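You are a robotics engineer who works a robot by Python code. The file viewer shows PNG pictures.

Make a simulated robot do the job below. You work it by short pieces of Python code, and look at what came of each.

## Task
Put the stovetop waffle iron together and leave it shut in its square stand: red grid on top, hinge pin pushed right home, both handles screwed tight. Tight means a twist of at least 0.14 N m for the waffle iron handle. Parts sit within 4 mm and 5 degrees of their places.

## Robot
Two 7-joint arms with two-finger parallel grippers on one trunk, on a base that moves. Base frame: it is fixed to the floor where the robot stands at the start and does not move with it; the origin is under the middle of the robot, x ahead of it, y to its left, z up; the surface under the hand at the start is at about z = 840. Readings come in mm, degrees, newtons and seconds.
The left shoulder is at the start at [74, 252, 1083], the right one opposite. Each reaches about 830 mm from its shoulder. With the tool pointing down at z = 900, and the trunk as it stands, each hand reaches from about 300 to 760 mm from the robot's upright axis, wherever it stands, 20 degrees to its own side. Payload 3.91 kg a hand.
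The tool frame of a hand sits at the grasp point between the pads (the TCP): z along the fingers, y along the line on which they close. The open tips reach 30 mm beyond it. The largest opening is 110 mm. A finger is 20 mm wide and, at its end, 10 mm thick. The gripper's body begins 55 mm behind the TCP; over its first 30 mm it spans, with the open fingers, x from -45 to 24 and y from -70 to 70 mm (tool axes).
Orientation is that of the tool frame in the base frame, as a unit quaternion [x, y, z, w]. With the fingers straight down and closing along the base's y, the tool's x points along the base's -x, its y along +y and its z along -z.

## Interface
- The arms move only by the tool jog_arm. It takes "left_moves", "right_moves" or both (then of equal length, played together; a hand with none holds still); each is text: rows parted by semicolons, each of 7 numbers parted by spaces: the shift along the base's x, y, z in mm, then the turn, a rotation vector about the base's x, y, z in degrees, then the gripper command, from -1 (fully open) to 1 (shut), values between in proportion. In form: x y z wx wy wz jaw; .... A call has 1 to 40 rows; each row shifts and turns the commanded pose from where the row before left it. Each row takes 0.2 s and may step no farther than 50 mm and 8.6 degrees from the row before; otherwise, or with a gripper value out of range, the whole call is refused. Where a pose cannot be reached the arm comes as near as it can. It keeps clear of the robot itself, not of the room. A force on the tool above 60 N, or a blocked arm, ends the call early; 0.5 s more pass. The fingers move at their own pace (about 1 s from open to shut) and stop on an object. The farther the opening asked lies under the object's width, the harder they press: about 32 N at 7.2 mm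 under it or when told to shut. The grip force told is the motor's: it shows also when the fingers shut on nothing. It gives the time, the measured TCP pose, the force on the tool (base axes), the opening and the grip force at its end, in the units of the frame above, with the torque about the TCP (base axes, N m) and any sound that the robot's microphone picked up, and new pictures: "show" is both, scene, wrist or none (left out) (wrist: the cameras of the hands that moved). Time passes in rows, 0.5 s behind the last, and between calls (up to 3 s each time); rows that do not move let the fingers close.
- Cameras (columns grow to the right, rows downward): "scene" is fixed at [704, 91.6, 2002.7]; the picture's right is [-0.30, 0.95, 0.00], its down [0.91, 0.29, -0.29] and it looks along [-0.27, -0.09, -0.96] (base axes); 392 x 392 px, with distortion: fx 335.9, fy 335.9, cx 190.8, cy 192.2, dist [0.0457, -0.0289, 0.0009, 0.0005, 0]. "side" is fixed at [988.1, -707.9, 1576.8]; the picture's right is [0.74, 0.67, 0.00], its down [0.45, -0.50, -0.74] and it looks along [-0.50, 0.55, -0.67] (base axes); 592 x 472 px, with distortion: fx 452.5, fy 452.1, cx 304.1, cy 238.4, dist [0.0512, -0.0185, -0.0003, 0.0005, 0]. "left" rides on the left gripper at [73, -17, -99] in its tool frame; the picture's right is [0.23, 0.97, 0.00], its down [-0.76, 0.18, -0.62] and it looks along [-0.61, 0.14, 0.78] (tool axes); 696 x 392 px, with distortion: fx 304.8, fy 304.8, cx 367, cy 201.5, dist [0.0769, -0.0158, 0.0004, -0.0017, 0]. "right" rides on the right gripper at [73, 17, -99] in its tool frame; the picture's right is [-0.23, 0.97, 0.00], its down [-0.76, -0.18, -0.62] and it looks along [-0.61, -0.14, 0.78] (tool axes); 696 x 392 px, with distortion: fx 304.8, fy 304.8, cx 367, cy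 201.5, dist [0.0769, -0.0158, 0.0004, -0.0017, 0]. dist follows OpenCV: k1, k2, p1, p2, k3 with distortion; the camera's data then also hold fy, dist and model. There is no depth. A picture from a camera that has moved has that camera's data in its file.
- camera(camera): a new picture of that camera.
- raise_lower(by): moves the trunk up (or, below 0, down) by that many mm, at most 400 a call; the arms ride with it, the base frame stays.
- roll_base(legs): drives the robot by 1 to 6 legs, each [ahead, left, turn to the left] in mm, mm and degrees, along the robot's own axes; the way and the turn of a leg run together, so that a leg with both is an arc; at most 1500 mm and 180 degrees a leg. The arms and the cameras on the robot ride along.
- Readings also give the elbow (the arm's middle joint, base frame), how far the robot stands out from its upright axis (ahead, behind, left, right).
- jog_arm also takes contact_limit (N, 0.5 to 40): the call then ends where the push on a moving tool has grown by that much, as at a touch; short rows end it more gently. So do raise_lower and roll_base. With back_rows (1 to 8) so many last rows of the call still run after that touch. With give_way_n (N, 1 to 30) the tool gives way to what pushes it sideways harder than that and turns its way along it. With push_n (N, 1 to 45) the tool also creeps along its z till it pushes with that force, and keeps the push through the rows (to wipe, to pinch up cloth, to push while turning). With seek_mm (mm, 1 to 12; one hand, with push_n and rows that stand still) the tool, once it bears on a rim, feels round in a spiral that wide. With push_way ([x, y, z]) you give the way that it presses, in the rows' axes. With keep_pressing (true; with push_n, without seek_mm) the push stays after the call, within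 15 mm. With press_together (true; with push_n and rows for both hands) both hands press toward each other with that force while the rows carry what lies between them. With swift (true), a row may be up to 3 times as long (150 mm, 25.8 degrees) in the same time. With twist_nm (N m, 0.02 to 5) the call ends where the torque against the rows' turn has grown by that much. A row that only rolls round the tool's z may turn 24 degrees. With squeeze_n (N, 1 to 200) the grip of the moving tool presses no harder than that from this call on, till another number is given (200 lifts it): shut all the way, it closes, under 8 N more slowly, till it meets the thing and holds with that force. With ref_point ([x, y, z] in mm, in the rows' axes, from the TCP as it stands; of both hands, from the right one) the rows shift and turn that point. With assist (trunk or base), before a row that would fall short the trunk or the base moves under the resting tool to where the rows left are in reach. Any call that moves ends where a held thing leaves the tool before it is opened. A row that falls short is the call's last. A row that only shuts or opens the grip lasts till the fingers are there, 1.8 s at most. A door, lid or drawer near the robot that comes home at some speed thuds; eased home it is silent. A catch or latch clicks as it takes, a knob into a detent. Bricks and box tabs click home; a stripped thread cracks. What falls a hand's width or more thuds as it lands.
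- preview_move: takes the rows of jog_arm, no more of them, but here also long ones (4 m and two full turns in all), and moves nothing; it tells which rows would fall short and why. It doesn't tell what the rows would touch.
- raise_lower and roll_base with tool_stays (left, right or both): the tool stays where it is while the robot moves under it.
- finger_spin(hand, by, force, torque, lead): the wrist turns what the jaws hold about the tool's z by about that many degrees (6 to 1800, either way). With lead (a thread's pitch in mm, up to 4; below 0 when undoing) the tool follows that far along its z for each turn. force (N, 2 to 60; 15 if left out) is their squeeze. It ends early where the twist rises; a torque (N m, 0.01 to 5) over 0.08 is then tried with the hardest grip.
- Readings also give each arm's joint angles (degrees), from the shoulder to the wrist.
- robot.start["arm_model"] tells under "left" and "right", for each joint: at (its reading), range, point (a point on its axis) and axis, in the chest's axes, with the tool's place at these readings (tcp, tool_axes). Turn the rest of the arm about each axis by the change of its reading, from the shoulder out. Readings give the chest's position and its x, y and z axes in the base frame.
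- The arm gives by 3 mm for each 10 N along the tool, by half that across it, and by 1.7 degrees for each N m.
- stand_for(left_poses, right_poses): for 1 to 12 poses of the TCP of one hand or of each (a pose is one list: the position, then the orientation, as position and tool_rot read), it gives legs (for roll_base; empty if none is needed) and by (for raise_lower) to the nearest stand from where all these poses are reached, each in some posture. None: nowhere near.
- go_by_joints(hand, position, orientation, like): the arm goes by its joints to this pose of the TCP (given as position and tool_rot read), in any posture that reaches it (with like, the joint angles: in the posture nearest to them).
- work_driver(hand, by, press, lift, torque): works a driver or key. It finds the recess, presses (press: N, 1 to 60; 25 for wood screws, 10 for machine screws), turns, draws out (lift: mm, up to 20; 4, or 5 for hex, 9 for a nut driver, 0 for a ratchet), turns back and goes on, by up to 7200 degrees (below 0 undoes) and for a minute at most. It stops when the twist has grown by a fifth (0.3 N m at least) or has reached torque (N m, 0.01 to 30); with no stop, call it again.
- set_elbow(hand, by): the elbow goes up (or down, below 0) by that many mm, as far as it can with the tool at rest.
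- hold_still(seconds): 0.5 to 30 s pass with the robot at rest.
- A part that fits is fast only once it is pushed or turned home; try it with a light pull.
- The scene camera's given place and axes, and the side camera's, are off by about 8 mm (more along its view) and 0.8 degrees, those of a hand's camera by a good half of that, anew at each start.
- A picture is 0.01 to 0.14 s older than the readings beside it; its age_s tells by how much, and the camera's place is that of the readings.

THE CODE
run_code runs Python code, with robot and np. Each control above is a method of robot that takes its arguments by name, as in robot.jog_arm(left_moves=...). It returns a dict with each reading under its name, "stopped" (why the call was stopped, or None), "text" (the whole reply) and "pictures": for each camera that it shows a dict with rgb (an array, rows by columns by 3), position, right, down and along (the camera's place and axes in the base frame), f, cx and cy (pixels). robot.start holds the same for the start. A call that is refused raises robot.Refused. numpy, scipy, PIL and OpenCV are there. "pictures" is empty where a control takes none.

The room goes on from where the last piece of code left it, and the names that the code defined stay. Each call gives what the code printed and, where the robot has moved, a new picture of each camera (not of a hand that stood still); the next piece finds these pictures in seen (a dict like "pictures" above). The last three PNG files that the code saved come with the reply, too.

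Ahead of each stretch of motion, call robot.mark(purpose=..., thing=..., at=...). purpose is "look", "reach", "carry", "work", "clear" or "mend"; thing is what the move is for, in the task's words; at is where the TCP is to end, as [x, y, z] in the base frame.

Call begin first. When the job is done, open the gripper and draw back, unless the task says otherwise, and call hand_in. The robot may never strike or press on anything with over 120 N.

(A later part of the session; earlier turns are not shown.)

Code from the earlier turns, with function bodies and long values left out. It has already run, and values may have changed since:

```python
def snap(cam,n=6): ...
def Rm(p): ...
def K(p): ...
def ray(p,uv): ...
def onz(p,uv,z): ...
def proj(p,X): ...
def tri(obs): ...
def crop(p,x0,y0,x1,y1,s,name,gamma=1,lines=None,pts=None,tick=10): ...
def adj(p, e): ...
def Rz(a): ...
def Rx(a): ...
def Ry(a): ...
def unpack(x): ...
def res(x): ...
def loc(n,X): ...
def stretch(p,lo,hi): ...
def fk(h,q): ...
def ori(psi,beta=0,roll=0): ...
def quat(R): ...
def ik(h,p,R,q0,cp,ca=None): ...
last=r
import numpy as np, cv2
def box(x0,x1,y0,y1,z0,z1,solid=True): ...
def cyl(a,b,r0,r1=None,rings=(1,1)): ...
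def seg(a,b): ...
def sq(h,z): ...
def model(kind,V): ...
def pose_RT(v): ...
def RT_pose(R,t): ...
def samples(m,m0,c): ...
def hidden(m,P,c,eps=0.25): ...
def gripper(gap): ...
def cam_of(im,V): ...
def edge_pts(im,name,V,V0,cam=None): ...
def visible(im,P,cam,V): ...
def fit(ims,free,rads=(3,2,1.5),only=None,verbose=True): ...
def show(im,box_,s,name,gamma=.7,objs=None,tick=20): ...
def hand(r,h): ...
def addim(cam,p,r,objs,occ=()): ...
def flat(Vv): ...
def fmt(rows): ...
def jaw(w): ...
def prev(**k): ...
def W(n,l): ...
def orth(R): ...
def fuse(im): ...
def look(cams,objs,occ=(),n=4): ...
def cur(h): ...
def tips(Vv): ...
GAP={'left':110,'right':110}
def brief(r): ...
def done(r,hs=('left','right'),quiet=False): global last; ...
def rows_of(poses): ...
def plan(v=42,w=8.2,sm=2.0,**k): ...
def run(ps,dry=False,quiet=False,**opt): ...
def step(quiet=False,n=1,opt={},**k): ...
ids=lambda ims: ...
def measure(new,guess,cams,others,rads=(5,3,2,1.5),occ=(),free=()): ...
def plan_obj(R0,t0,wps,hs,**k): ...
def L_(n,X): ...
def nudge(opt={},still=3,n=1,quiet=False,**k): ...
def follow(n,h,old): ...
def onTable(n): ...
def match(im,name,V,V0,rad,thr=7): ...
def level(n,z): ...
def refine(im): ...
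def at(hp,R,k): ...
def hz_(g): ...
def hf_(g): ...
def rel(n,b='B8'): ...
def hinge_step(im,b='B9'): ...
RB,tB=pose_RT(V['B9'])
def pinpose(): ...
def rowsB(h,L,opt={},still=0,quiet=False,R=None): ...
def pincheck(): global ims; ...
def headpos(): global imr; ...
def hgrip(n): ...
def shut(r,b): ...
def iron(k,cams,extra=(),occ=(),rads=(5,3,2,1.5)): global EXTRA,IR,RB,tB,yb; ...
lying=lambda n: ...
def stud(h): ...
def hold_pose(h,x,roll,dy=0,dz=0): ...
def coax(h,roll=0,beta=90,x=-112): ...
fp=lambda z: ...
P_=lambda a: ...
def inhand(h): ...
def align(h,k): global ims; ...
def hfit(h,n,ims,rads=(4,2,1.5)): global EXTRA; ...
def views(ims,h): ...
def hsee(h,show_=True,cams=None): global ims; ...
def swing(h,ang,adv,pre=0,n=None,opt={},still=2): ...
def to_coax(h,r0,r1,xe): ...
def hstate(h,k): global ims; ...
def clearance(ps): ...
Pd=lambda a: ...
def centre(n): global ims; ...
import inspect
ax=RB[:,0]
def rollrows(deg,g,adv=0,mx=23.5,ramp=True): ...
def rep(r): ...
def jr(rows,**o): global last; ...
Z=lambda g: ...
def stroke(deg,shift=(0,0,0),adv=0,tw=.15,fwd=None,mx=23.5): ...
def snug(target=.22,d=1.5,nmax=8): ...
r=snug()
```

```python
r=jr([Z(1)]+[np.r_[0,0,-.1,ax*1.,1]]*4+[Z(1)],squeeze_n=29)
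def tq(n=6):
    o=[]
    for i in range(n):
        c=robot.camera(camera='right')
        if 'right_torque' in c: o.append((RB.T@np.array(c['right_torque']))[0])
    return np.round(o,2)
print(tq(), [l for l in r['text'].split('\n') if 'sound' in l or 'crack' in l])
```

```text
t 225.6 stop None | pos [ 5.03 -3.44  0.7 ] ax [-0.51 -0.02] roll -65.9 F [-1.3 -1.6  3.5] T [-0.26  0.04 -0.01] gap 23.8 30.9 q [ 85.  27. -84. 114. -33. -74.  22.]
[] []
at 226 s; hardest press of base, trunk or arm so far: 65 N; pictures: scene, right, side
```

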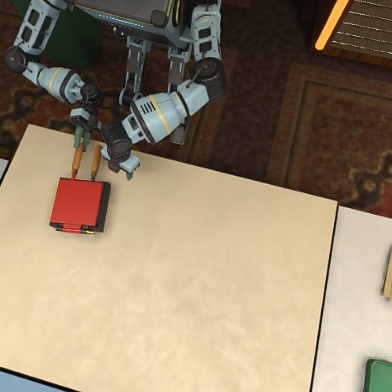

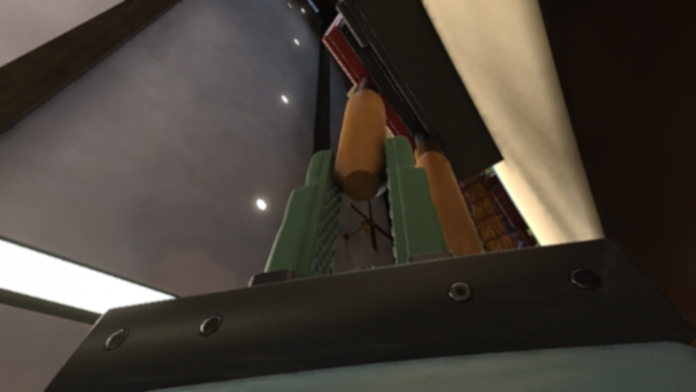

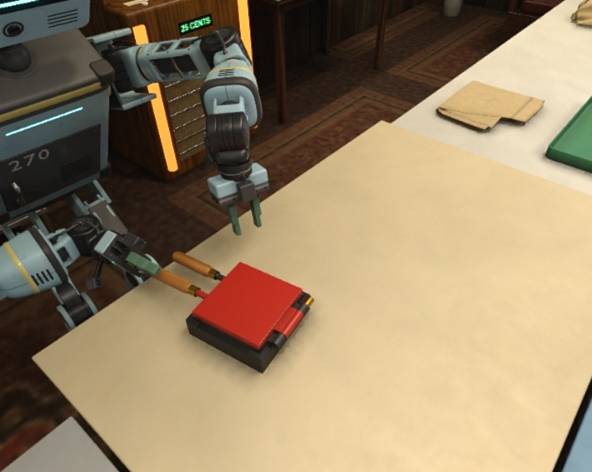

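```python
hstate('right',29)
ch=np.array(last['chest position'])
for h in('right','left'):
  for roll,q0 in((-195,[119,20,-122,114,-18,-89,-76]),(-80,[89,28,-89,114,-31,-76,10]),(40,[59,18,-55,114,-39,-57,103])):
    p,R=coax(h,roll,x=-109); print(h,roll,ik('right',p,R,np.array(q0,float),ch))
p0,R0,_=cur('right'); p1,R1=coax('left',-195,x=-110)
Rm=coax('left',-130)[1]
ps=plan(30,8.2,1.5,right=[(p0-ax*36,coax('left',-85)[1],38),((p0+p1)/2-ax*44,Rm,38),(p1-ax*38,coax('left',-175)[1],38),(p1,R1,36)])
print(clearance(ps['right'])); run(ps,dry=True)
print(type(ps['right']),len(ps['right']))
```

```text
i151le/S29:55,0.11 i151le/B29:18,0.62 i151le/R29:51,0.18 i152si/S29:131,0.07 i152si/B29:39,0.28 i152si/R29:154,0.09 i153sc/S29:126,0.10 i153sc/B29:71,0.27 i153sc/R29:147,0.17

S29 [ 541.31 -368.99  839.33   -0.      0.     11.72] +- [0.19 0.17 0.05 0.02 0.02 0.12]
B29 [ 542.04 -369.69  879.61   -0.     -0.     11.41] +- [0.35 0.29 0.18 0.02 0.02 0.18]
R29 [ 542.7  -370.24  905.65 -180.      0.01   11.97] +- [0.2  0.18 0.18 0.05 0.05 0.13]
[array([-0.11, -0.2 ,  0.26, -0.02, -0.02, -0.05])]
i151le/S29:55,0.12 i151le/B29:19,0.57 i151le/R29:52,0.16 i151le/H6:49,0.10 i152si/S29:131,0.07 i152si/B29:39,0.27 i152si/R29:152,0.09 i152si/H6:100,0.04 i153sc/S29:124,0.10 i153sc/B29:72,0.28 i153sc/R29:137,0.16 i153sc/H6:94,0.13

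H6 [ 451.25 -420.52  899.39   56.86   -0.32   11.84] +- [0.36 0.28 0.28 0.01 0.34 0.33]
seen [11.11 -0.22  0.03] [-88.89   0.01  -0.53]
hand [-109.59    1.56    1.74] [99.97 -2.34 -0.04]
right -195 (array([ 119.24,   20.74, -122.7 ,  113.68,  -18.4 ,  -86.49,  -75.5 ]), np.float64(0.00013925479808144254), array([[-164.49, -586.25, 1083.52],
       [-164.27, -656.25, 1083.52],
       [ -70.84, -691.3 , 1080.77],
       [ 155.53, -749.48, 1057.85],
       [ 172.9 , -664.84, 1002.16],
       [ 147.87, -484.66,  899.41],
       [ 201.63, -473.28,  899.41]]))
right -80 (array([ 89.31,  28.57, -88.74, 113.67, -31.49, -73.45,  11.65]), np.float64(0.00017067892944693482), array([[-164.49, -586.25, 1083.52],
       [-164.27, -656.25, 1083.52],
       [ -89.46, -703.74, 1037.54],
       [  97.52, -788.21,  923.29],
       [ 131.08, -692.76,  905.1 ],
       [ 147.86, -484.6 ,  899.28],
       [ 201.62, -473.21,  899.27]]))
right 40 (array([ 59.32,  19.23, -54.57, 113.68, -37.44, -55.52, 103.35]), np.float64(0.00012975732396326438), array([[-164.49, -586.25, 1083.52],
       [-164.27, -656.25, 1083.52],
       [-119.34, -688.97, 1000.59],
       [   4.47, -742.25,  808.28],
       [  63.99, -659.61,  822.22],
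       [ 147.84, -484.51,  899.41],
       [ 201.6 , -473.12,  899.39]]))
left -195 (array([ 115.11,   10.48, -120.  ,  107.34,  -15.73,  -91.03,  -77.59]), np.float64(0.0004972609226219053), array([[-164.49, -586.25, 1083.52],
       [-164.27, -656.25, 1083.52],
       [ -66.55, -674.09, 1073.56],
       [ 164.52, -690.18, 1034.88],
       [ 174.58, -602.5 ,  982.18],
       [ 134.26, -421.48,  885.97],
       [ 188.12, -410.62,  885.96]]))
left -80 (array([ 87.52,  17.78, -90.04, 107.32, -33.5 , -78.41,  10.29]), np.float64(0.0005181012844470102), array([[-164.49, -586.25, 1083.52],
       [-164.27, -656.25, 1083.52],
       [ -84.82, -686.48, 1031.18],
       [ 108.06, -728.46,  903.96],
       [ 133.52, -630.34,  886.92],
       [ 134.25, -421.42,  885.84],
       [ 188.11, -410.56,  885.82]]))
left 40 (array([ 58.8 ,   9.8 , -58.78, 107.33, -44.98, -58.34, 104.39]), np.float64(0.0006835616759696542), array([[-164.49, -586.25, 1083.52],
       [-164.27, -656.25, 1083.52],
       [-118.24, -673.08,  996.55],
       [   4.81, -687.09,  797.01],
       [  58.41, -600.23,  809.17],
       [ 134.23, -421.34,  885.97],
       [ 188.09, -410.46,  885.95]]))
[14. 18. 23. 23. 22. 20. 18. 17. 17. 18. 19. 21. 23. 26. 29. 34. 32. 27. 26.]
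18 rows: every row is in reach
<class 'list'> 19
at 226 s; hardest press of base, trunk or arm so far: 65 N; pictures: scene, side, a.png, b.png
```

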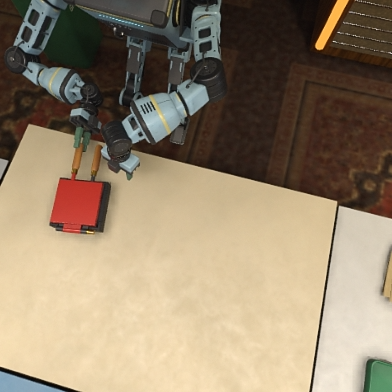

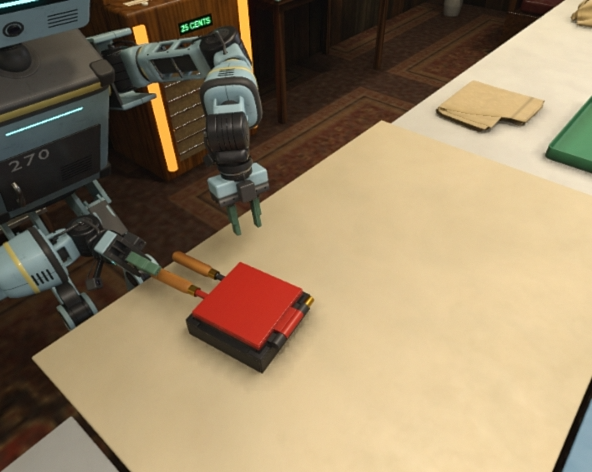

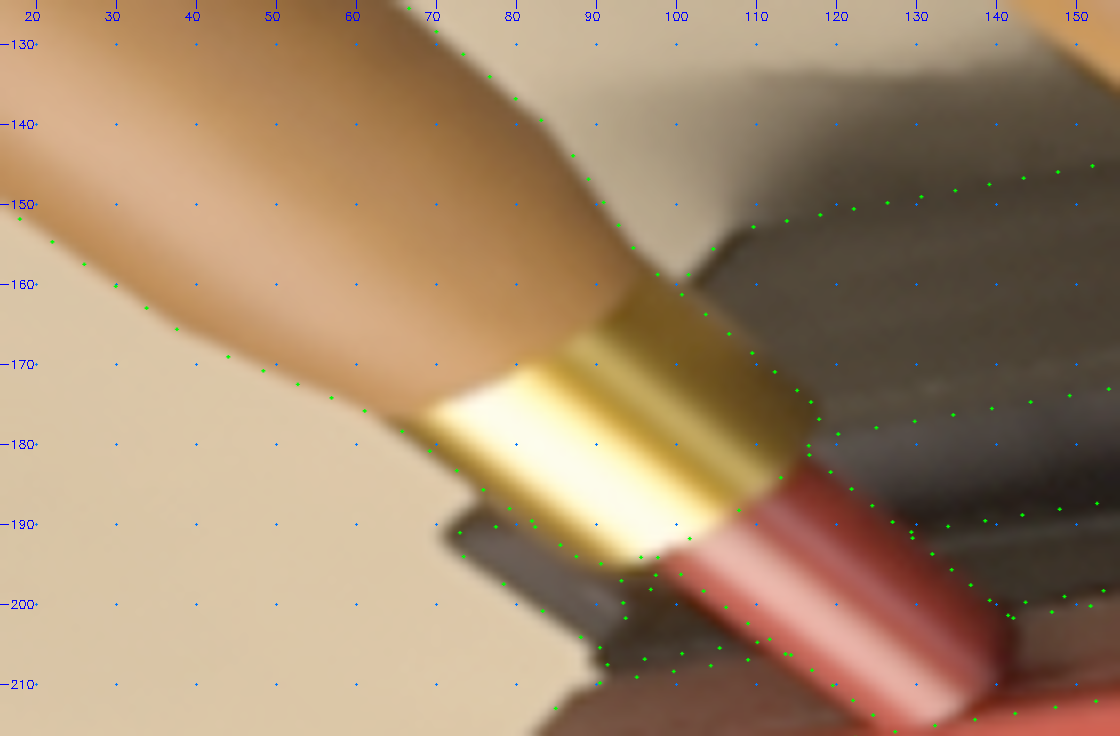

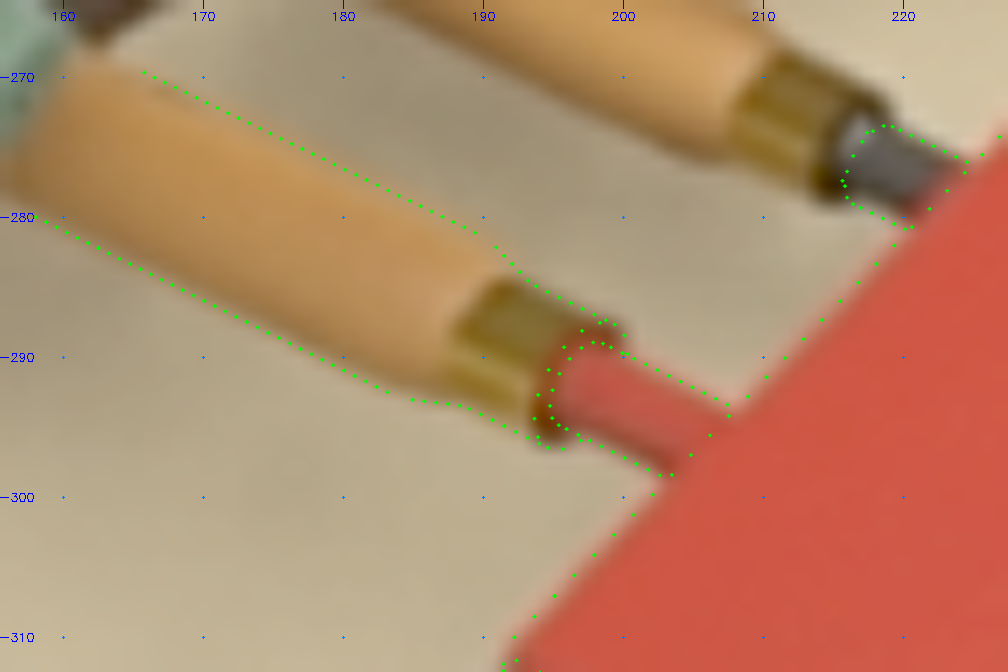

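```python
def hclear(path):
    out=[]
    for p,R,g in path:
        pts=np.array([[x,s*(g/2+t),z] for x in(-10,0,10) for s in(-1,1) for t in(0,7,14) for z in np.arange(-20,31,5)])@R.T+p; d=[]
        for n in('H5','H6'):
            a=W(n,[0,0,0]); b=W(n,[-118,0,0]); u=(b-a)/118; t=(pts-a)@u; rad=np.linalg.norm(pts-a-np.outer(t,u),axis=1)
            d.append(np.hypot(np.maximum(rad-12.3,0),np.maximum(t-118,0)).min())
        out.append(min(d))
    return np.round(out,1)
robot.mark(purpose='clear',thing='red grid\'s handle',at=list(np.round(p0-ax*36,1)))
r=jr([Z(jaw(38))]); GAP['right']=38
ims=iron(30,['left','side','scene'],occ=['H5','H6'],rads=(3,2,1.5)); e=centre('H6')
p0,R0,_=cur('right'); p1,R1=coax('left',-190,x=-110)
ps=plan(28,8.2,1.0,right=[(p0-ax*40,coax('left',-90)[1],38),((p0+p1)/2-ax*48,coax('left',-128)[1],38),(p1-ax*44,coax('left',-166)[1],38),(p1,R1,36)])
print(hclear(ps['right']),clearance(ps['right']))
if hclear(ps['right']).min()>3.5:
    robot.mark(purpose='reach',thing='black grid\'s handle',at=list(np.round(p1,1)))
    r=run(ps,contact_limit=8); P0=np.array(last['right_position']); rep(last); e=centre('H5')
```

```text
t 226.2 stop None | pos [ 4.72 -2.89 -0.9 ] ax [-0.84 -0.03] roll -65.3 F [ 0.   0.1 -0.3] T [-0.   -0.01 -0.01] gap 38.5 0.1 q [ 85.  27. -84. 114. -33. -74.  22.]
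Traceback (most recent call last):
  File "code86", line 12, in <module>
    ims=iron(30,['left','side','scene'],occ=['H5','H6'],rads=(3,2,1.5)); e=centre('H6')
  File "code48", line 15, in iron
    IR=new; ims=look(cams,new+list(extra),occ); EXTRA=[onTable(new[0]),level(new[1],40),shut(new[2],new[1])]
                ~~~~^^^^^^^^^^^^^^^^^^^^^^^^^^
TypeError: 'numpy.ndarray' object is not callable
at 226 s; hardest press of base, trunk or arm so far: 65 N; pictures: scene, right, side
```

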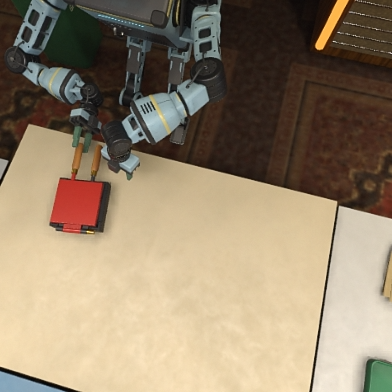

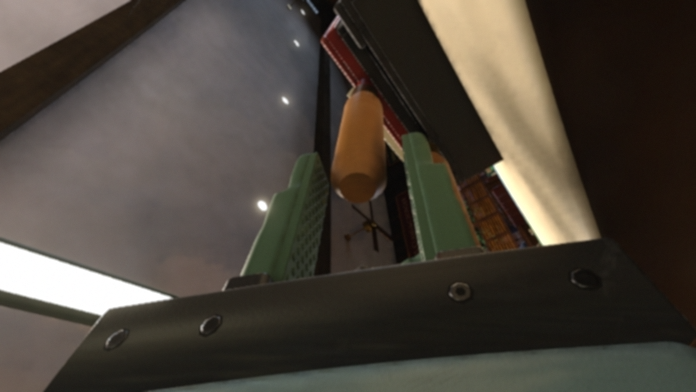

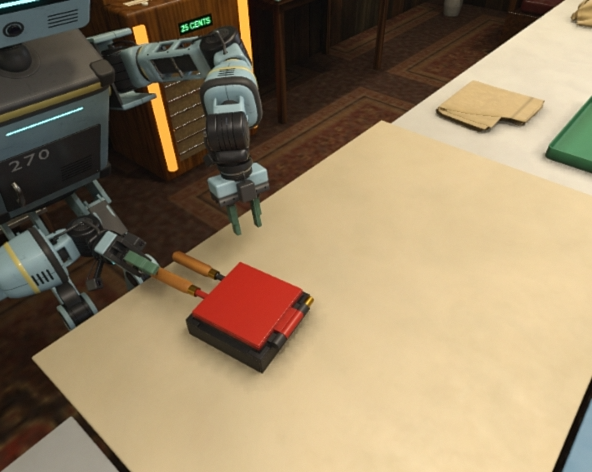

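```python
import traceback
import types,re
def names(c):
    s=set(c.co_names)
    for k in c.co_consts:
        if isinstance(k,types.CodeType): s|=names(k)
    return s
for n_,f_ in list(globals().items()):
    if isinstance(f_,types.FunctionType):
        u=names(f_.__code__)&{'ch','Rm','R0','R1','p0','p1','q0','roll','ax','G','Z','F','T','P0'}
        if u:
            try: src=[l.strip()[:170] for l in inspect.getsource(f_).split('\n') if re.search(r'\b(Rm|ch|R0|R1)\(',l)]
            except Exception: src='?'
            print(n_,u,src)
```

```text
ray {'Rm', 'T'} ['d=Rm(p).T@np.array([x[0],x[1],1]); return d/np.linalg.norm(d)']
proj {'Rm', 'T'} ["X=np.array(X,float); c=(X-p['position'])@Rm(p).T"]
adj {'Rm', 'T'} ['q=dict(p); R=Rm(p); U,_,Vt=np.linalg.svd(R); R=U@Vt']
fk {'T'} []
ik {'T'} []
edge_pts {'T'} ?
visible {'T'} ?
match {'T'} []
fit {'T'} ?
prev {'T'} []
fuse {'Rm', 'T'} ?
rows_of {'T'} ?
plan {'T'} ?
measure {'Rm', 'T'} ["h=im['cam']; c=adj(im['p'],V[im['id']]); R=orth(Rm(c).T@MR[h]); HP[h]=(c['position']-R@MT[h],R,im['hands'][h][2])"]
plan_obj {'T'} []
follow {'T'} []
refine {'Rm', 'T'} ["h=im['cam']; c=adj(im['p'],V[im['id']]); R=orth(Rm(c).T@MR[h]); HP[h]=(c['position']-R@MT[h],R,im['hands'][h][2])"]
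hold_pose {'T'} []
align {'T'} []
hfit {'T'} []
to_coax {'T'} []
hstate {'T'} []
clearance {'T'} []
centre {'T'} []
rollrows {'ax'} []
rep {'P0', 'T'} []
stroke {'Z', 'G'} []
snug {'Z', 'T', 'ax'} []
tq {'T'} []
hclear {'T'} []
at 226 s; hardest press of base, trunk or arm so far: 65 N; pictures: none, as the robot has not moved
```

```python
def Rm(p): return np.array([p['right'],p['down'],p['along']],float)
ims=iron(31,['left','side','scene'],occ=['H5','H6'],rads=(3,2,1.5)); e=centre('H6'); ax=RB[:,0].copy()
p0,R0,_=cur('right'); p1,R1=coax('left',-190,x=-110)
ps=plan(28,8.2,1.0,right=[(p0-ax*40,coax('left',-90)[1],38),((p0+p1)/2-ax*48,coax('left',-128)[1],38),(p1-ax*44,coax('left',-166)[1],38),(p1,R1,36)])
print(hclear(ps['right']),clearance(ps['right']))
if hclear(ps['right']).min()>3.5 and np.linalg.norm(p0-last['right_position'])<5:
    robot.mark(purpose='reach',thing='black grid\'s handle',at=list(np.round(p1,1)))
    r=run(ps,contact_limit=8); P0=np.array(last['right_position']); rep(last); e=centre('H5')
```

```text
i155le/S31:58,0.10 i155le/B31:16,0.82 i155le/R31:51,0.19 i156si/S31:134,0.08 i156si/B31:36,0.29 i156si/R31:158,0.09 i157sc/S31:122,0.10 i157sc/B31:71,0.30 i157sc/R31:152,0.17

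S31 [ 541.29 -368.94  839.32   -0.      0.     11.72] +- [0.19 0.17 0.05 0.02 0.02 0.12]
B31 [ 542.14 -369.89  879.59   -0.     -0.     11.48] +- [0.33 0.29 0.18 0.02 0.02 0.17]
R31 [ 542.77 -370.34  905.62 -180.      0.01   11.96] +- [0.2  0.18 0.17 0.05 0.05 0.13]
[array([-0.07, -0.14,  0.29,  0.  , -0.02, -0.05])]
i159le/S31:59,0.10 i159le/B31:11,0.81 i159le/R31:51,0.20 i159le/H5:77,0.10 i159le/H6:47,0.14 i160si/S31:135,0.08 i160si/B31:33,0.25 i160si/R31:148,0.09 i160si/H5:123,0.08 i160si/H6:106,0.10 i161sc/S31:125,0.10 i161sc/B31:68,0.30 i161sc/R31:139,0.16 i161sc/H5:76,0.20 i161sc/H6:106,0.15

H5 [ 433.92 -359.74  885.39   40.03   -0.13   11.04] +- [0.39 0.23 0.3  0.01 0.28 0.23]
seen [ 6.97  1.5  -0.49] [-93.03   2.27  -0.72]
i159le/S31:59,0.14 i159le/B31:10,0.82 i159le/R31:51,0.21 i159le/H5:77,0.10 i159le/H6:47,0.07 i160si/S31:135,0.08 i160si/B31:33,0.25 i160si/R31:148,0.09 i160si/H5:123,0.08 i160si/H6:101,0.06 i161sc/S31:125,0.10 i161sc/B31:68,0.30 i161sc/R31:139,0.16 i161sc/H5:76,0.20 i161sc/H6:107,0.14

H6 [ 451.2  -420.41  899.4    56.86   -0.07   11.9 ] +- [0.35 0.29 0.28 0.01 0.37 0.38]
seen [11.05 -0.01  0.06] [-88.95   0.09  -0.07]
i158ri/H6:101,0.23

grip point - handle [-2.35  2.83 -0.3 ] axis [99.99 -1.52 -0.18]
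[ 5.4  5.6  6.   7.6 14.5 16.2 17.6 19.3 19.5 16.5 15.2 14.6 13.9 13.5  6.3  3.7  3.3  3.2] [14. 19. 20. 21. 21. 18. 17. 16. 16. 16. 18. 20. 22. 25. 29. 34. 29. 29.]
at 226 s; hardest press of base, trunk or arm so far: 65 N; pictures: a.png, b.png
```

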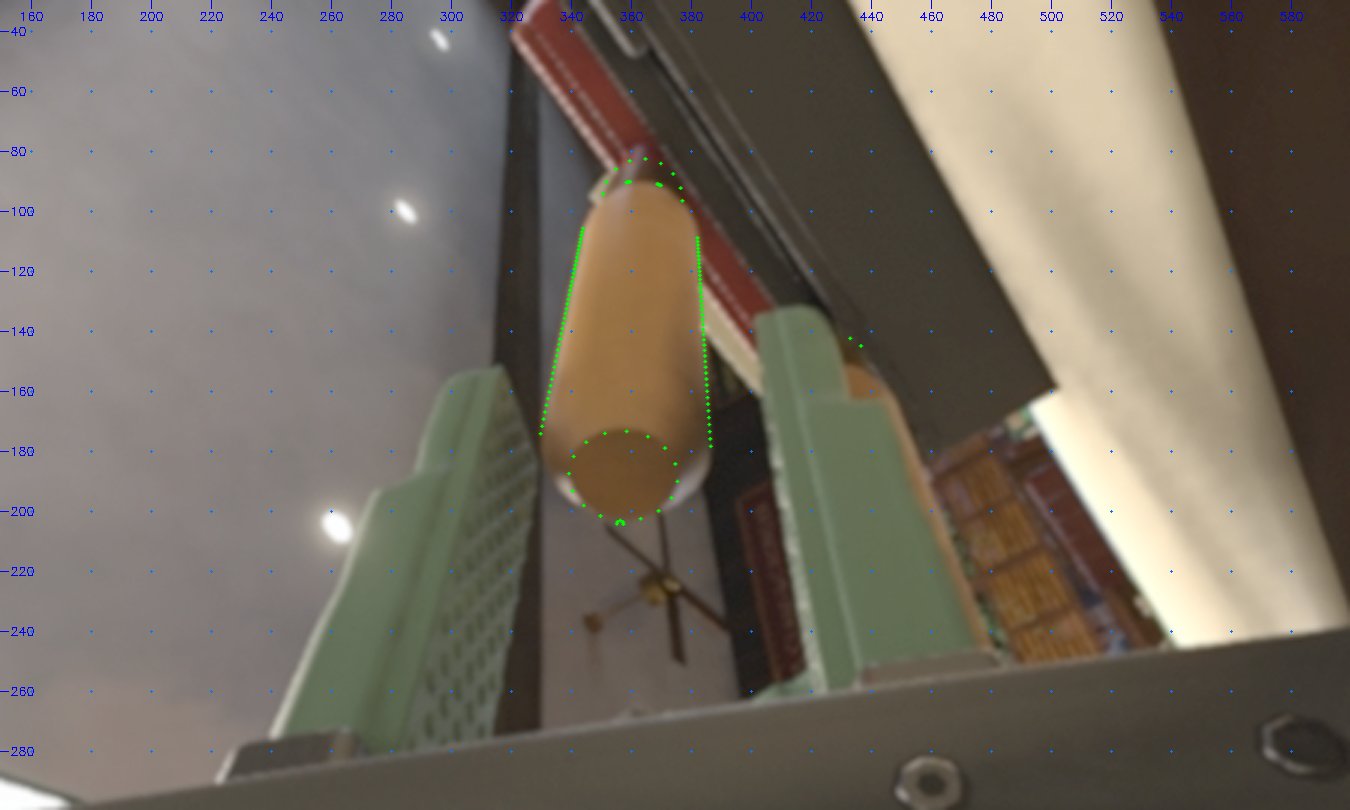

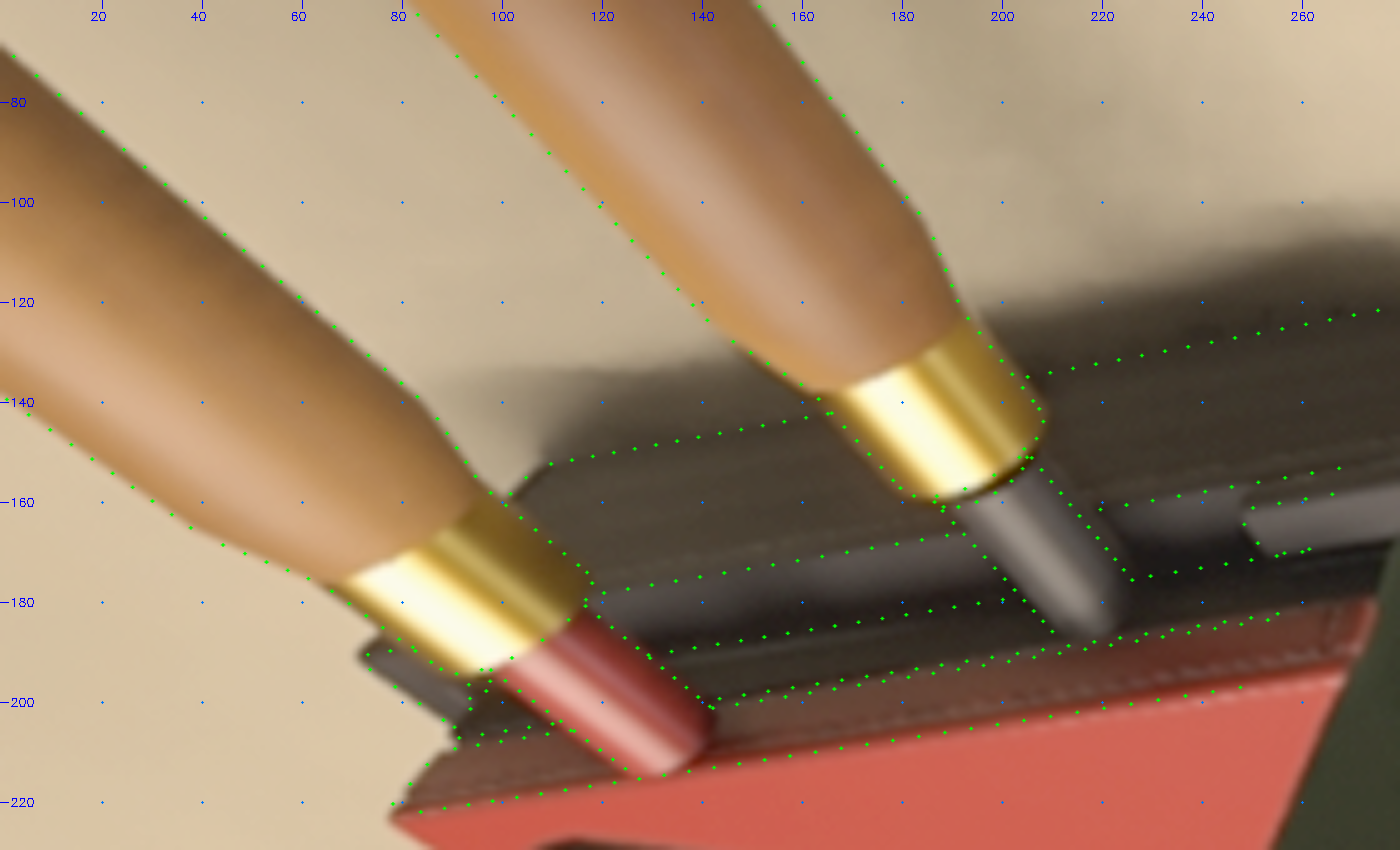

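```python
RB=Rz(10.95); ax=RB[:,0].copy()
p0,R0,_=cur('right'); p1=W('H5',[-117.5,0,0])+[0,0,.6]; R1=RB@ori(0,90,-190)
ps=plan(28,8.2,1.0,right=[(p0-ax*40,RB@ori(0,90,-90),38),((p0+p1)/2-ax*48,RB@ori(0,90,-128),38),(p1-ax*44,RB@ori(0,90,-166),38),(p1,R1,38)])
print(hclear(ps['right']),clearance(ps['right']))
print('roll clearance',clearance([(p1+ax*3,RB@ori(0,90,a_),33) for a_ in range(-190,41,10)]))
if hclear(ps['right']).min()>3.5:
    robot.mark(purpose='reach',thing='black grid\'s handle',at=list(np.round(p1,1)))
    r=run(ps,contact_limit=8); P0=np.array(last['right_position']); rep(last); e=centre('H5')
```

```text
[ 5.4  5.6  6.   7.6 14.5 16.4 17.9 19.8 19.  16.4 15.4 14.8 14.3 14.4  8.4  6.7  6.6  6.6] [14. 19. 20. 21. 21. 18. 17. 16. 16. 16. 18. 19. 22. 25. 29. 34. 29. 29.]
roll clearance [28. 22. 13. 15. 16. 15. 12. 10.  9.  9. 11.  9.  9. 10. 12. 15. 19. 23. 29. 22. 13. 15. 16. 15.]
t=232.5 stopped=None
 l p[ 403.3 -245.4  954.9] z[ 0.17 -0.05 -0.98] y[ 0.26  0.97 -0.  ] gap 38.0 grip 0.1 F[0.2, -0.4, 0.4] T[0.01, 0.0, 0.01] q[ 139   25 -110   74  -77   75 -148]
 r p[ 318.1 -384.2  887.2] z[ 0.98  0.19 -0.  ] y[ 0.19 -0.97  0.17] gap 38.5 grip 0.2 F[0.5, -0.8, -0.5] T[-0.03, -0.03, -0.03] q[ 112   11 -117  108  -17  -91  -76]
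 right joints allow a turn about the tool's z of: [320.0, -110.0]
 hardest press of base, trunk or arm so far: 65 N
 stops so far: 1 chest[-182.0, -404.2, 1093.6]
t 232.5 stop None | pos [0. 0. 0.] ax [ 0.1  -0.23] roll 170.1 F [ 0.3 -0.9 -0.5] T [-0.04 -0.02 -0.03] gap 38.5 0.2 q [ 112.   11. -117.  108.  -17.  -91.  -76.]
i163le/S31:58,0.11 i163le/B31:12,0.78 i163le/R31:51,0.21 i163le/H5:81,0.13 i163le/H6:48,0.10 i164si/S31:136,0.08 i164si/B31:34,0.28 i164si/R31:149,0.09 i164si/H5:109,0.07 i164si/H6:123,0.07 i165sc/S31:124,0.10 i165sc/B31:68,0.30 i165sc/R31:140,0.16 i165sc/H5:76,0.19 i165sc/H6:129,0.12

H5 [ 433.89 -359.79  885.48   40.03   -0.16   11.06] +- [0.45 0.24 0.31 0.01 0.32 0.28]
seen [ 6.93  1.45 -0.4 ] [-93.07   2.18  -0.68]
i163le/S31:60,0.11 i163le/B31:12,0.76 i163le/R31:51,0.18 i163le/H5:81,0.12 i163le/H6:48,0.09 i164si/S31:136,0.08 i164si/B31:34,0.28 i164si/R31:149,0.09 i164si/H5:109,0.07 i164si/H6:122,0.07 i165sc/S31:124,0.10 i165sc/B31:68,0.30 i165sc/R31:140,0.16 i165sc/H5:76,0.19 i165sc/H6:129,0.13

H6 [ 451.08 -420.45  899.38   56.86    0.07   11.91] +- [0.33 0.26 0.26 0.01 0.28 0.25]
seen [10.92 -0.03  0.05] [-89.08   0.06   0.16]
i162ri/H5:121,0.32 i162ri/H6:122,0.26

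grip point - handle [-1.76  0.03  0.21] axis [100.     0.02  -0.59]
at 233 s; hardest press of base, trunk or arm so far: 65 N; pictures: scene, right, side, a.png, b.png
```

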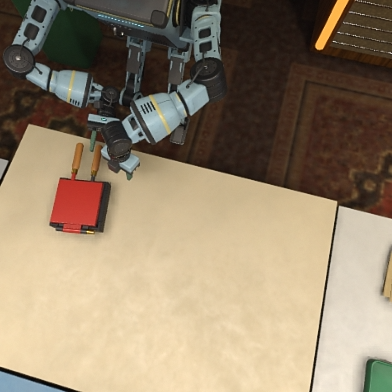

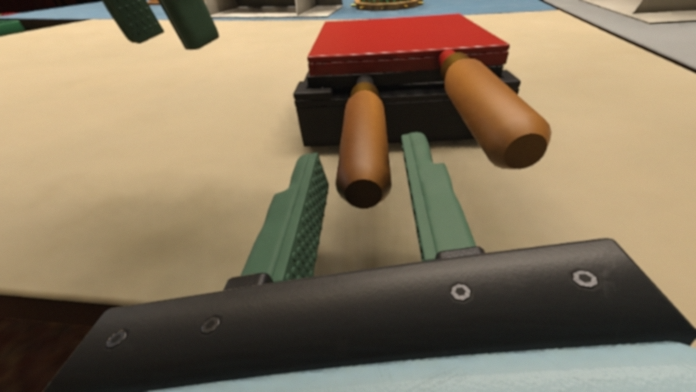

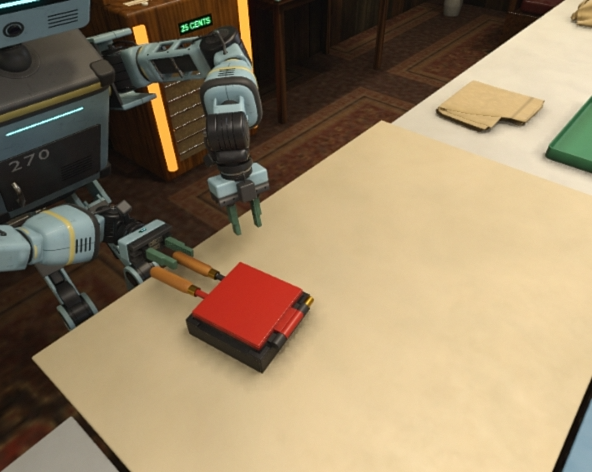

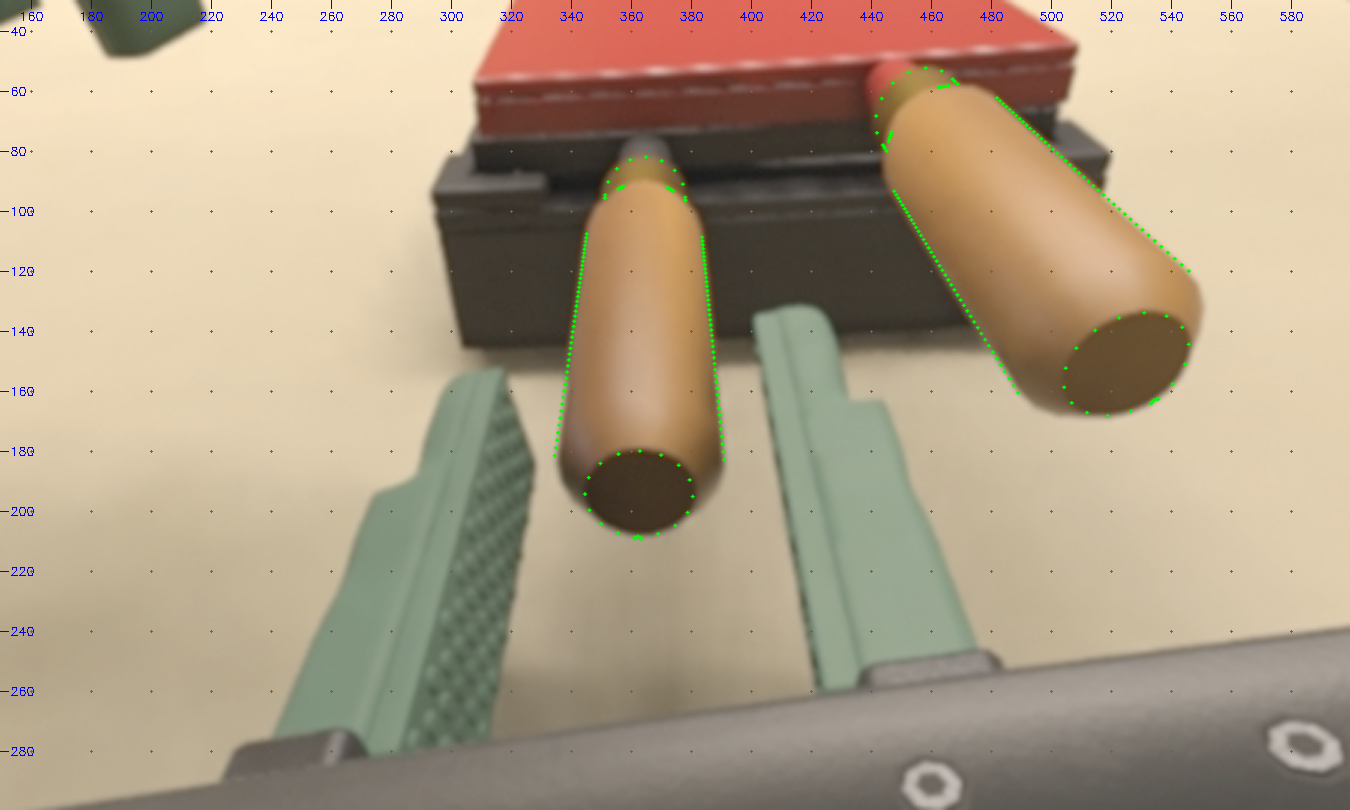

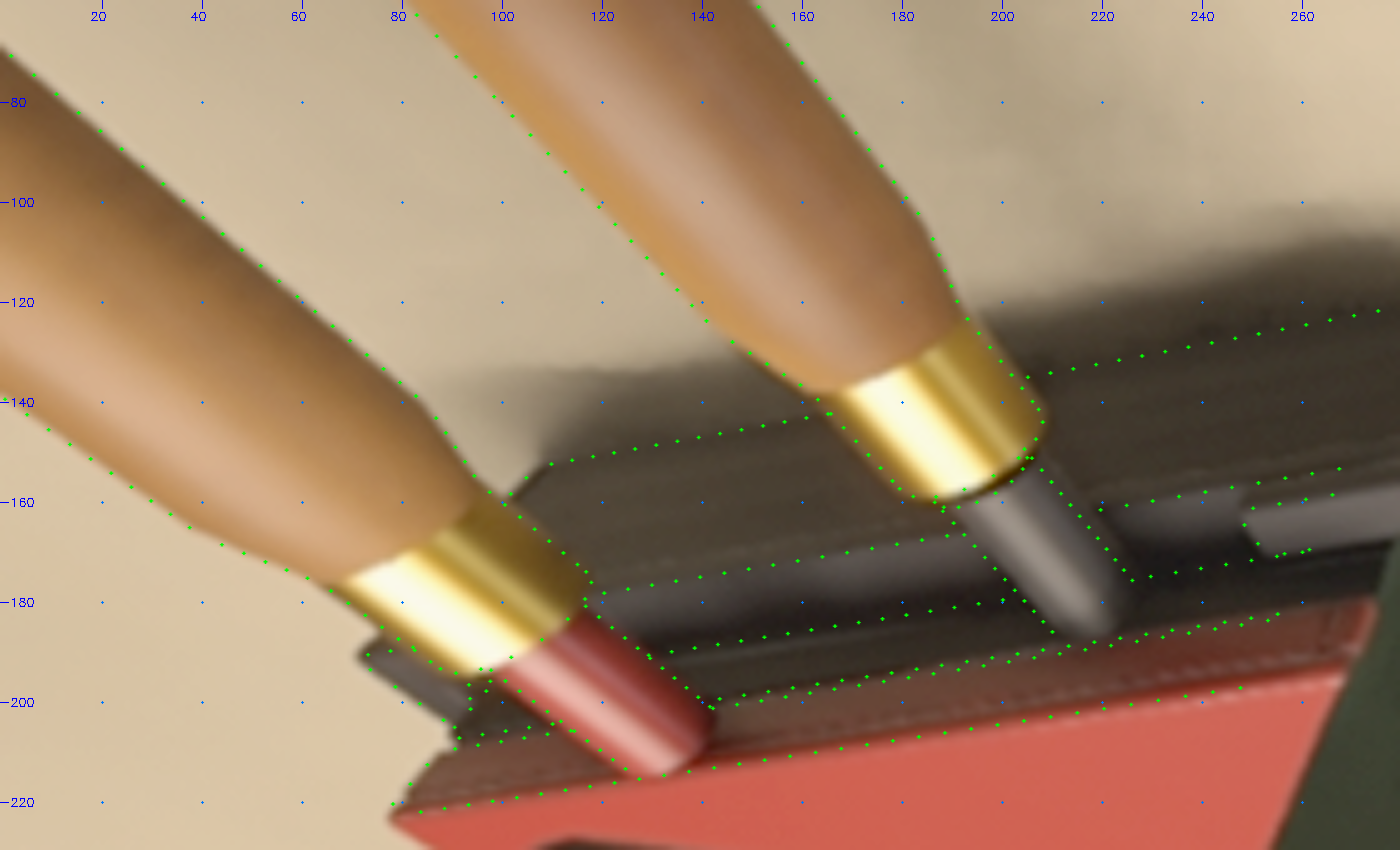

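```python
robot.mark(purpose='work',thing='screw the black grid\'s handle tight',at=list(np.round(P0+ax*4,1)))
GAP['right']=33
def ok(r):
    F_=RB.T@np.array(r['right_ft_force']); T_=RB.T@np.array(r['right_torque']); d_=RB.T@(np.array(r['right_position'])-P0)
    return not(r['stopped'] or np.linalg.norm(F_)>6 or T_[0]<-.1 or r['right_joint angles'][1]<4 or np.abs(d_[1:]).max()>2.5 or d_[0]>6)
r=jr([Z(1)]+rollrows(225,1,adv=.8),twist_nm=.12,squeeze_n=16); print(r['right_elbow'])
if ok(r): r=stroke(225,(-.5,0,0),adv=.8,tw=.12)
```

```text
t 236.0 stop None | pos [ 1.54  1.13 -0.9 ] ax [0.01 0.07] roll 35.1 F [-1.3  0.8 -0.2] T [-0.02 -0.02 -0.01] gap 24.2 15.5 q [ 57.   9. -58. 107. -46. -58.  98.]
[-2.0, -681.3, 792.2]
t 239.1 stop None | pos [ 1.03  1.12 -0.8 ] ax [0.31 0.14] roll 169.9 F [ 0.2 -0.5 -0.4] T [-0.01  0.02  0.  ] gap 33.0 0.1 q [ 112.   12. -117.  107.  -18.  -91.  -76.]
t 242.5 stop None | pos [ 1.88  0.76 -0.4 ] ax [0.04 0.01] roll 35.3 F [ 2.  -0.2  0.1] T [-0.04 -0.02  0.2 ] gap 24.0 14.3 q [ 57.   9. -58. 107. -46. -58.  98.]
   elbow [0.1, -681.8, 793.1] None
at 243 s; hardest press of base, trunk or arm so far: 65 N; pictures: scene, right, side
```

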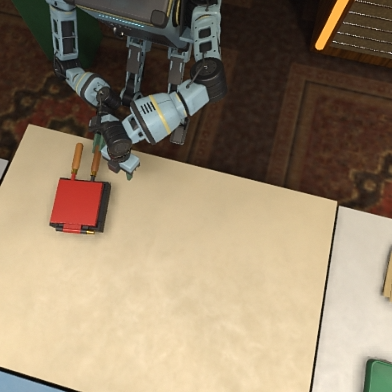

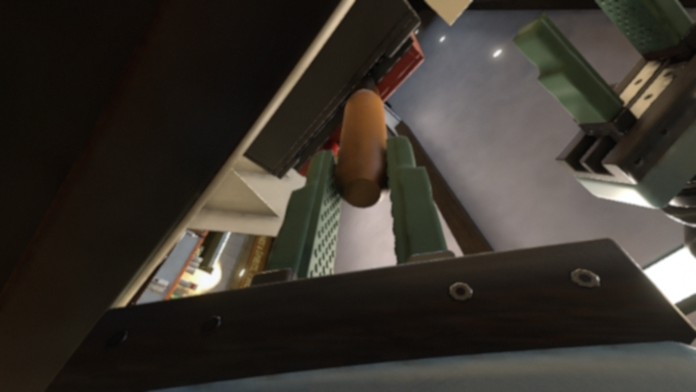

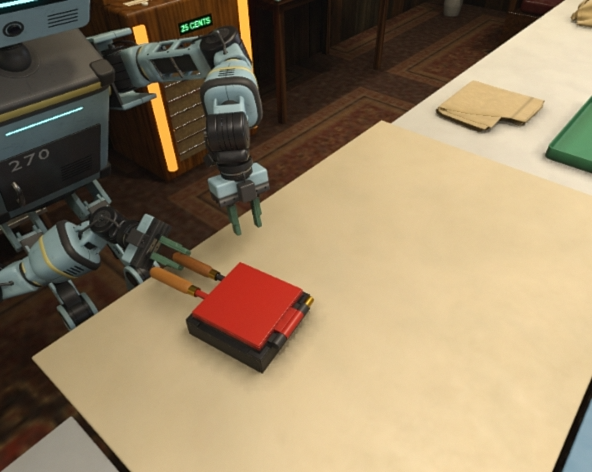

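```python
for i in range(4):
    r=stroke(225,(-.5,0,0),adv=.8,tw=.12,mx=23.5 if i<1 else 18)
    if not ok(r): break
RB0=RB.copy()
ims=iron(32,['left','side','scene'],occ=['H5','H6'],rads=(3,2,1.5)); RB=RB0; e=centre('H5')
```

```text
t 245.6 stop None | pos [1.41 0.95 0.4 ] ax [-0.06 -0.21] roll 170.1 F [-0.5  0.5 -0.9] T [ 0.    0.01 -0.03] gap 33.4 0.1 q [ 112.   12. -117.  108.  -17.  -91.  -76.]
t 249.0 stop None | pos [ 2.1   0.31 -0.4 ] ax [ 0.14 -0.07] roll 35.1 F [-1.7  0.9  0. ] T [-0.01 -0.08  0.19] gap 24.1 13.6 q [ 58.   9. -58. 108. -45. -58.  98.]
   elbow [-2.1, -682.5, 793.0] None
t 252.1 stop None | pos [ 3.57  0.53 -1.6 ] ax [-0.11  0.12] roll 170.1 F [ 0.3 -0.5  0.1] T [-0.   -0.02  0.01] gap 33.1 0.2 q [ 112.   11. -117.  107.  -18.  -91.  -75.]
t 255.9 stop None | pos [ 3.31  0.79 -0.4 ] ax [0.06 0.16] roll 35.0 F [0.7 0.2 1.8] T [-0.03  0.05 -0.02] gap 23.9 13.6 q [ 57.   8. -57. 107. -46. -57.  98.]
   elbow [-1.8, -679.4, 793.5] None
t 259.0 stop None | pos [ 3.02  0.33 -0.4 ] ax [ 0.2  -0.18] roll 169.8 F [-0.4  0.3 -0.1] T [-0.    0.03 -0.01] gap 33.3 0.0 q [ 112.   12. -117.  107.  -17.  -90.  -76.]
t 262.8 stop None | pos [ 4.01  1.26 -1.4 ] ax [0.4  0.18] roll 35.0 F [ 0.1 -0.1 -0.2] T [-0.05  0.04  0.02] gap 24.3 14.4 q [ 57.   8. -57. 107. -46. -57.  98.]
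   elbow [-2.8, -683.0, 791.3] None
t 265.9 stop None | pos [ 4.89 -1.05 -0.9 ] ax [ 0.02 -0.21] roll 170.2 F [ 0.4 -0.2  0.1] T [-0.01  0.    0.  ] gap 33.0 0.2 q [ 113.   12. -117.  107.  -17.  -90.  -76.]
t 267.5 stop stopped in row 4 (right hand): the torque grew by the amount asked; the commanded pose is now the measured one | pos [ 4.93 -0.85 -0.6 ] ax [0.16 0.17] roll -179.9 F [0.4 1.2 0.2] T [ 0.11 -0.08  0.04] gap 24.1 13.9 q [ 109.   13. -113.  107.  -20.  -89.  -69.]
   elbow [154.2, -705.4, 1004.7] None
i166le/S32:62,0.09 i166le/B32:20,0.72 i166le/R32:51,0.16 i167si/S32:129,0.07 i167si/B32:37,0.32 i167si/R32:150,0.10 i168sc/S32:123,0.11 i168sc/B32:72,0.25 i168sc/R32:154,0.18

S32 [ 541.54 -368.86  839.32   -0.      0.     11.6 ] +- [0.2  0.17 0.05 0.02 0.02 0.12]
B32 [ 543.2  -370.33  879.58   -0.     -0.     11.85] +- [0.32 0.29 0.18 0.02 0.02 0.17]
R32 [ 543.78 -370.73  905.61 -180.      0.01   12.3 ] +- [0.2  0.18 0.18 0.05 0.05 0.13]
[array([-0.08, -0.11,  0.21,  0.  , -0.02, -0.02])]
i170le/S32:60,0.19 i170le/B32:7,0.35 i170le/R32:52,0.23 i170le/H5:86,0.14 i170le/H6:49,0.60 i171si/S32:129,0.08 i171si/B32:28,0.23 i171si/R32:140,0.09 i171si/H5:85,0.06 i171si/H6:121,0.65 i172sc/S32:125,0.10 i172sc/B32:61,0.22 i172sc/R32:148,0.17 i172sc/H5:81,0.20 i172sc/H6:127,0.54

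H5 [ 438.94 -360.1   885.15   40.03   -0.46   11.4 ] +- [0.33 0.26 0.32 0.01 0.39 0.37]
seen [11.07  1.43 -0.73] [-88.93   2.22  -1.54]
i170le/S32:60,0.16 i170le/B32:11,0.40 i170le/R32:52,0.23 i170le/H5:84,0.17 i170le/H6:48,0.14 i171si/S32:129,0.08 i171si/B32:26,0.23 i171si/R32:140,0.09 i171si/H5:87,0.07 i171si/H6:121,0.08 i172sc/S32:125,0.10 i172sc/B32:60,0.23 i172sc/R32:146,0.17 i172sc/H5:82,0.18 i172sc/H6:128,0.16

H6 [ 452.21 -421.17  899.16   56.86   -0.05   12.42] +- [0.34 0.26 0.26 0.01 0.3  0.26]
seen [10.79  0.23 -0.18] [-89.21   0.03  -0.27]
i169ri/H5:77,0.18 i169ri/H6:117,0.18

grip point - handle [-0.99 -0.44  0.03] axis [100.     0.38  -0.02]
at 268 s; hardest press of base, trunk or arm so far: 65 N; pictures: scene, right, side, a.png, b.png
```

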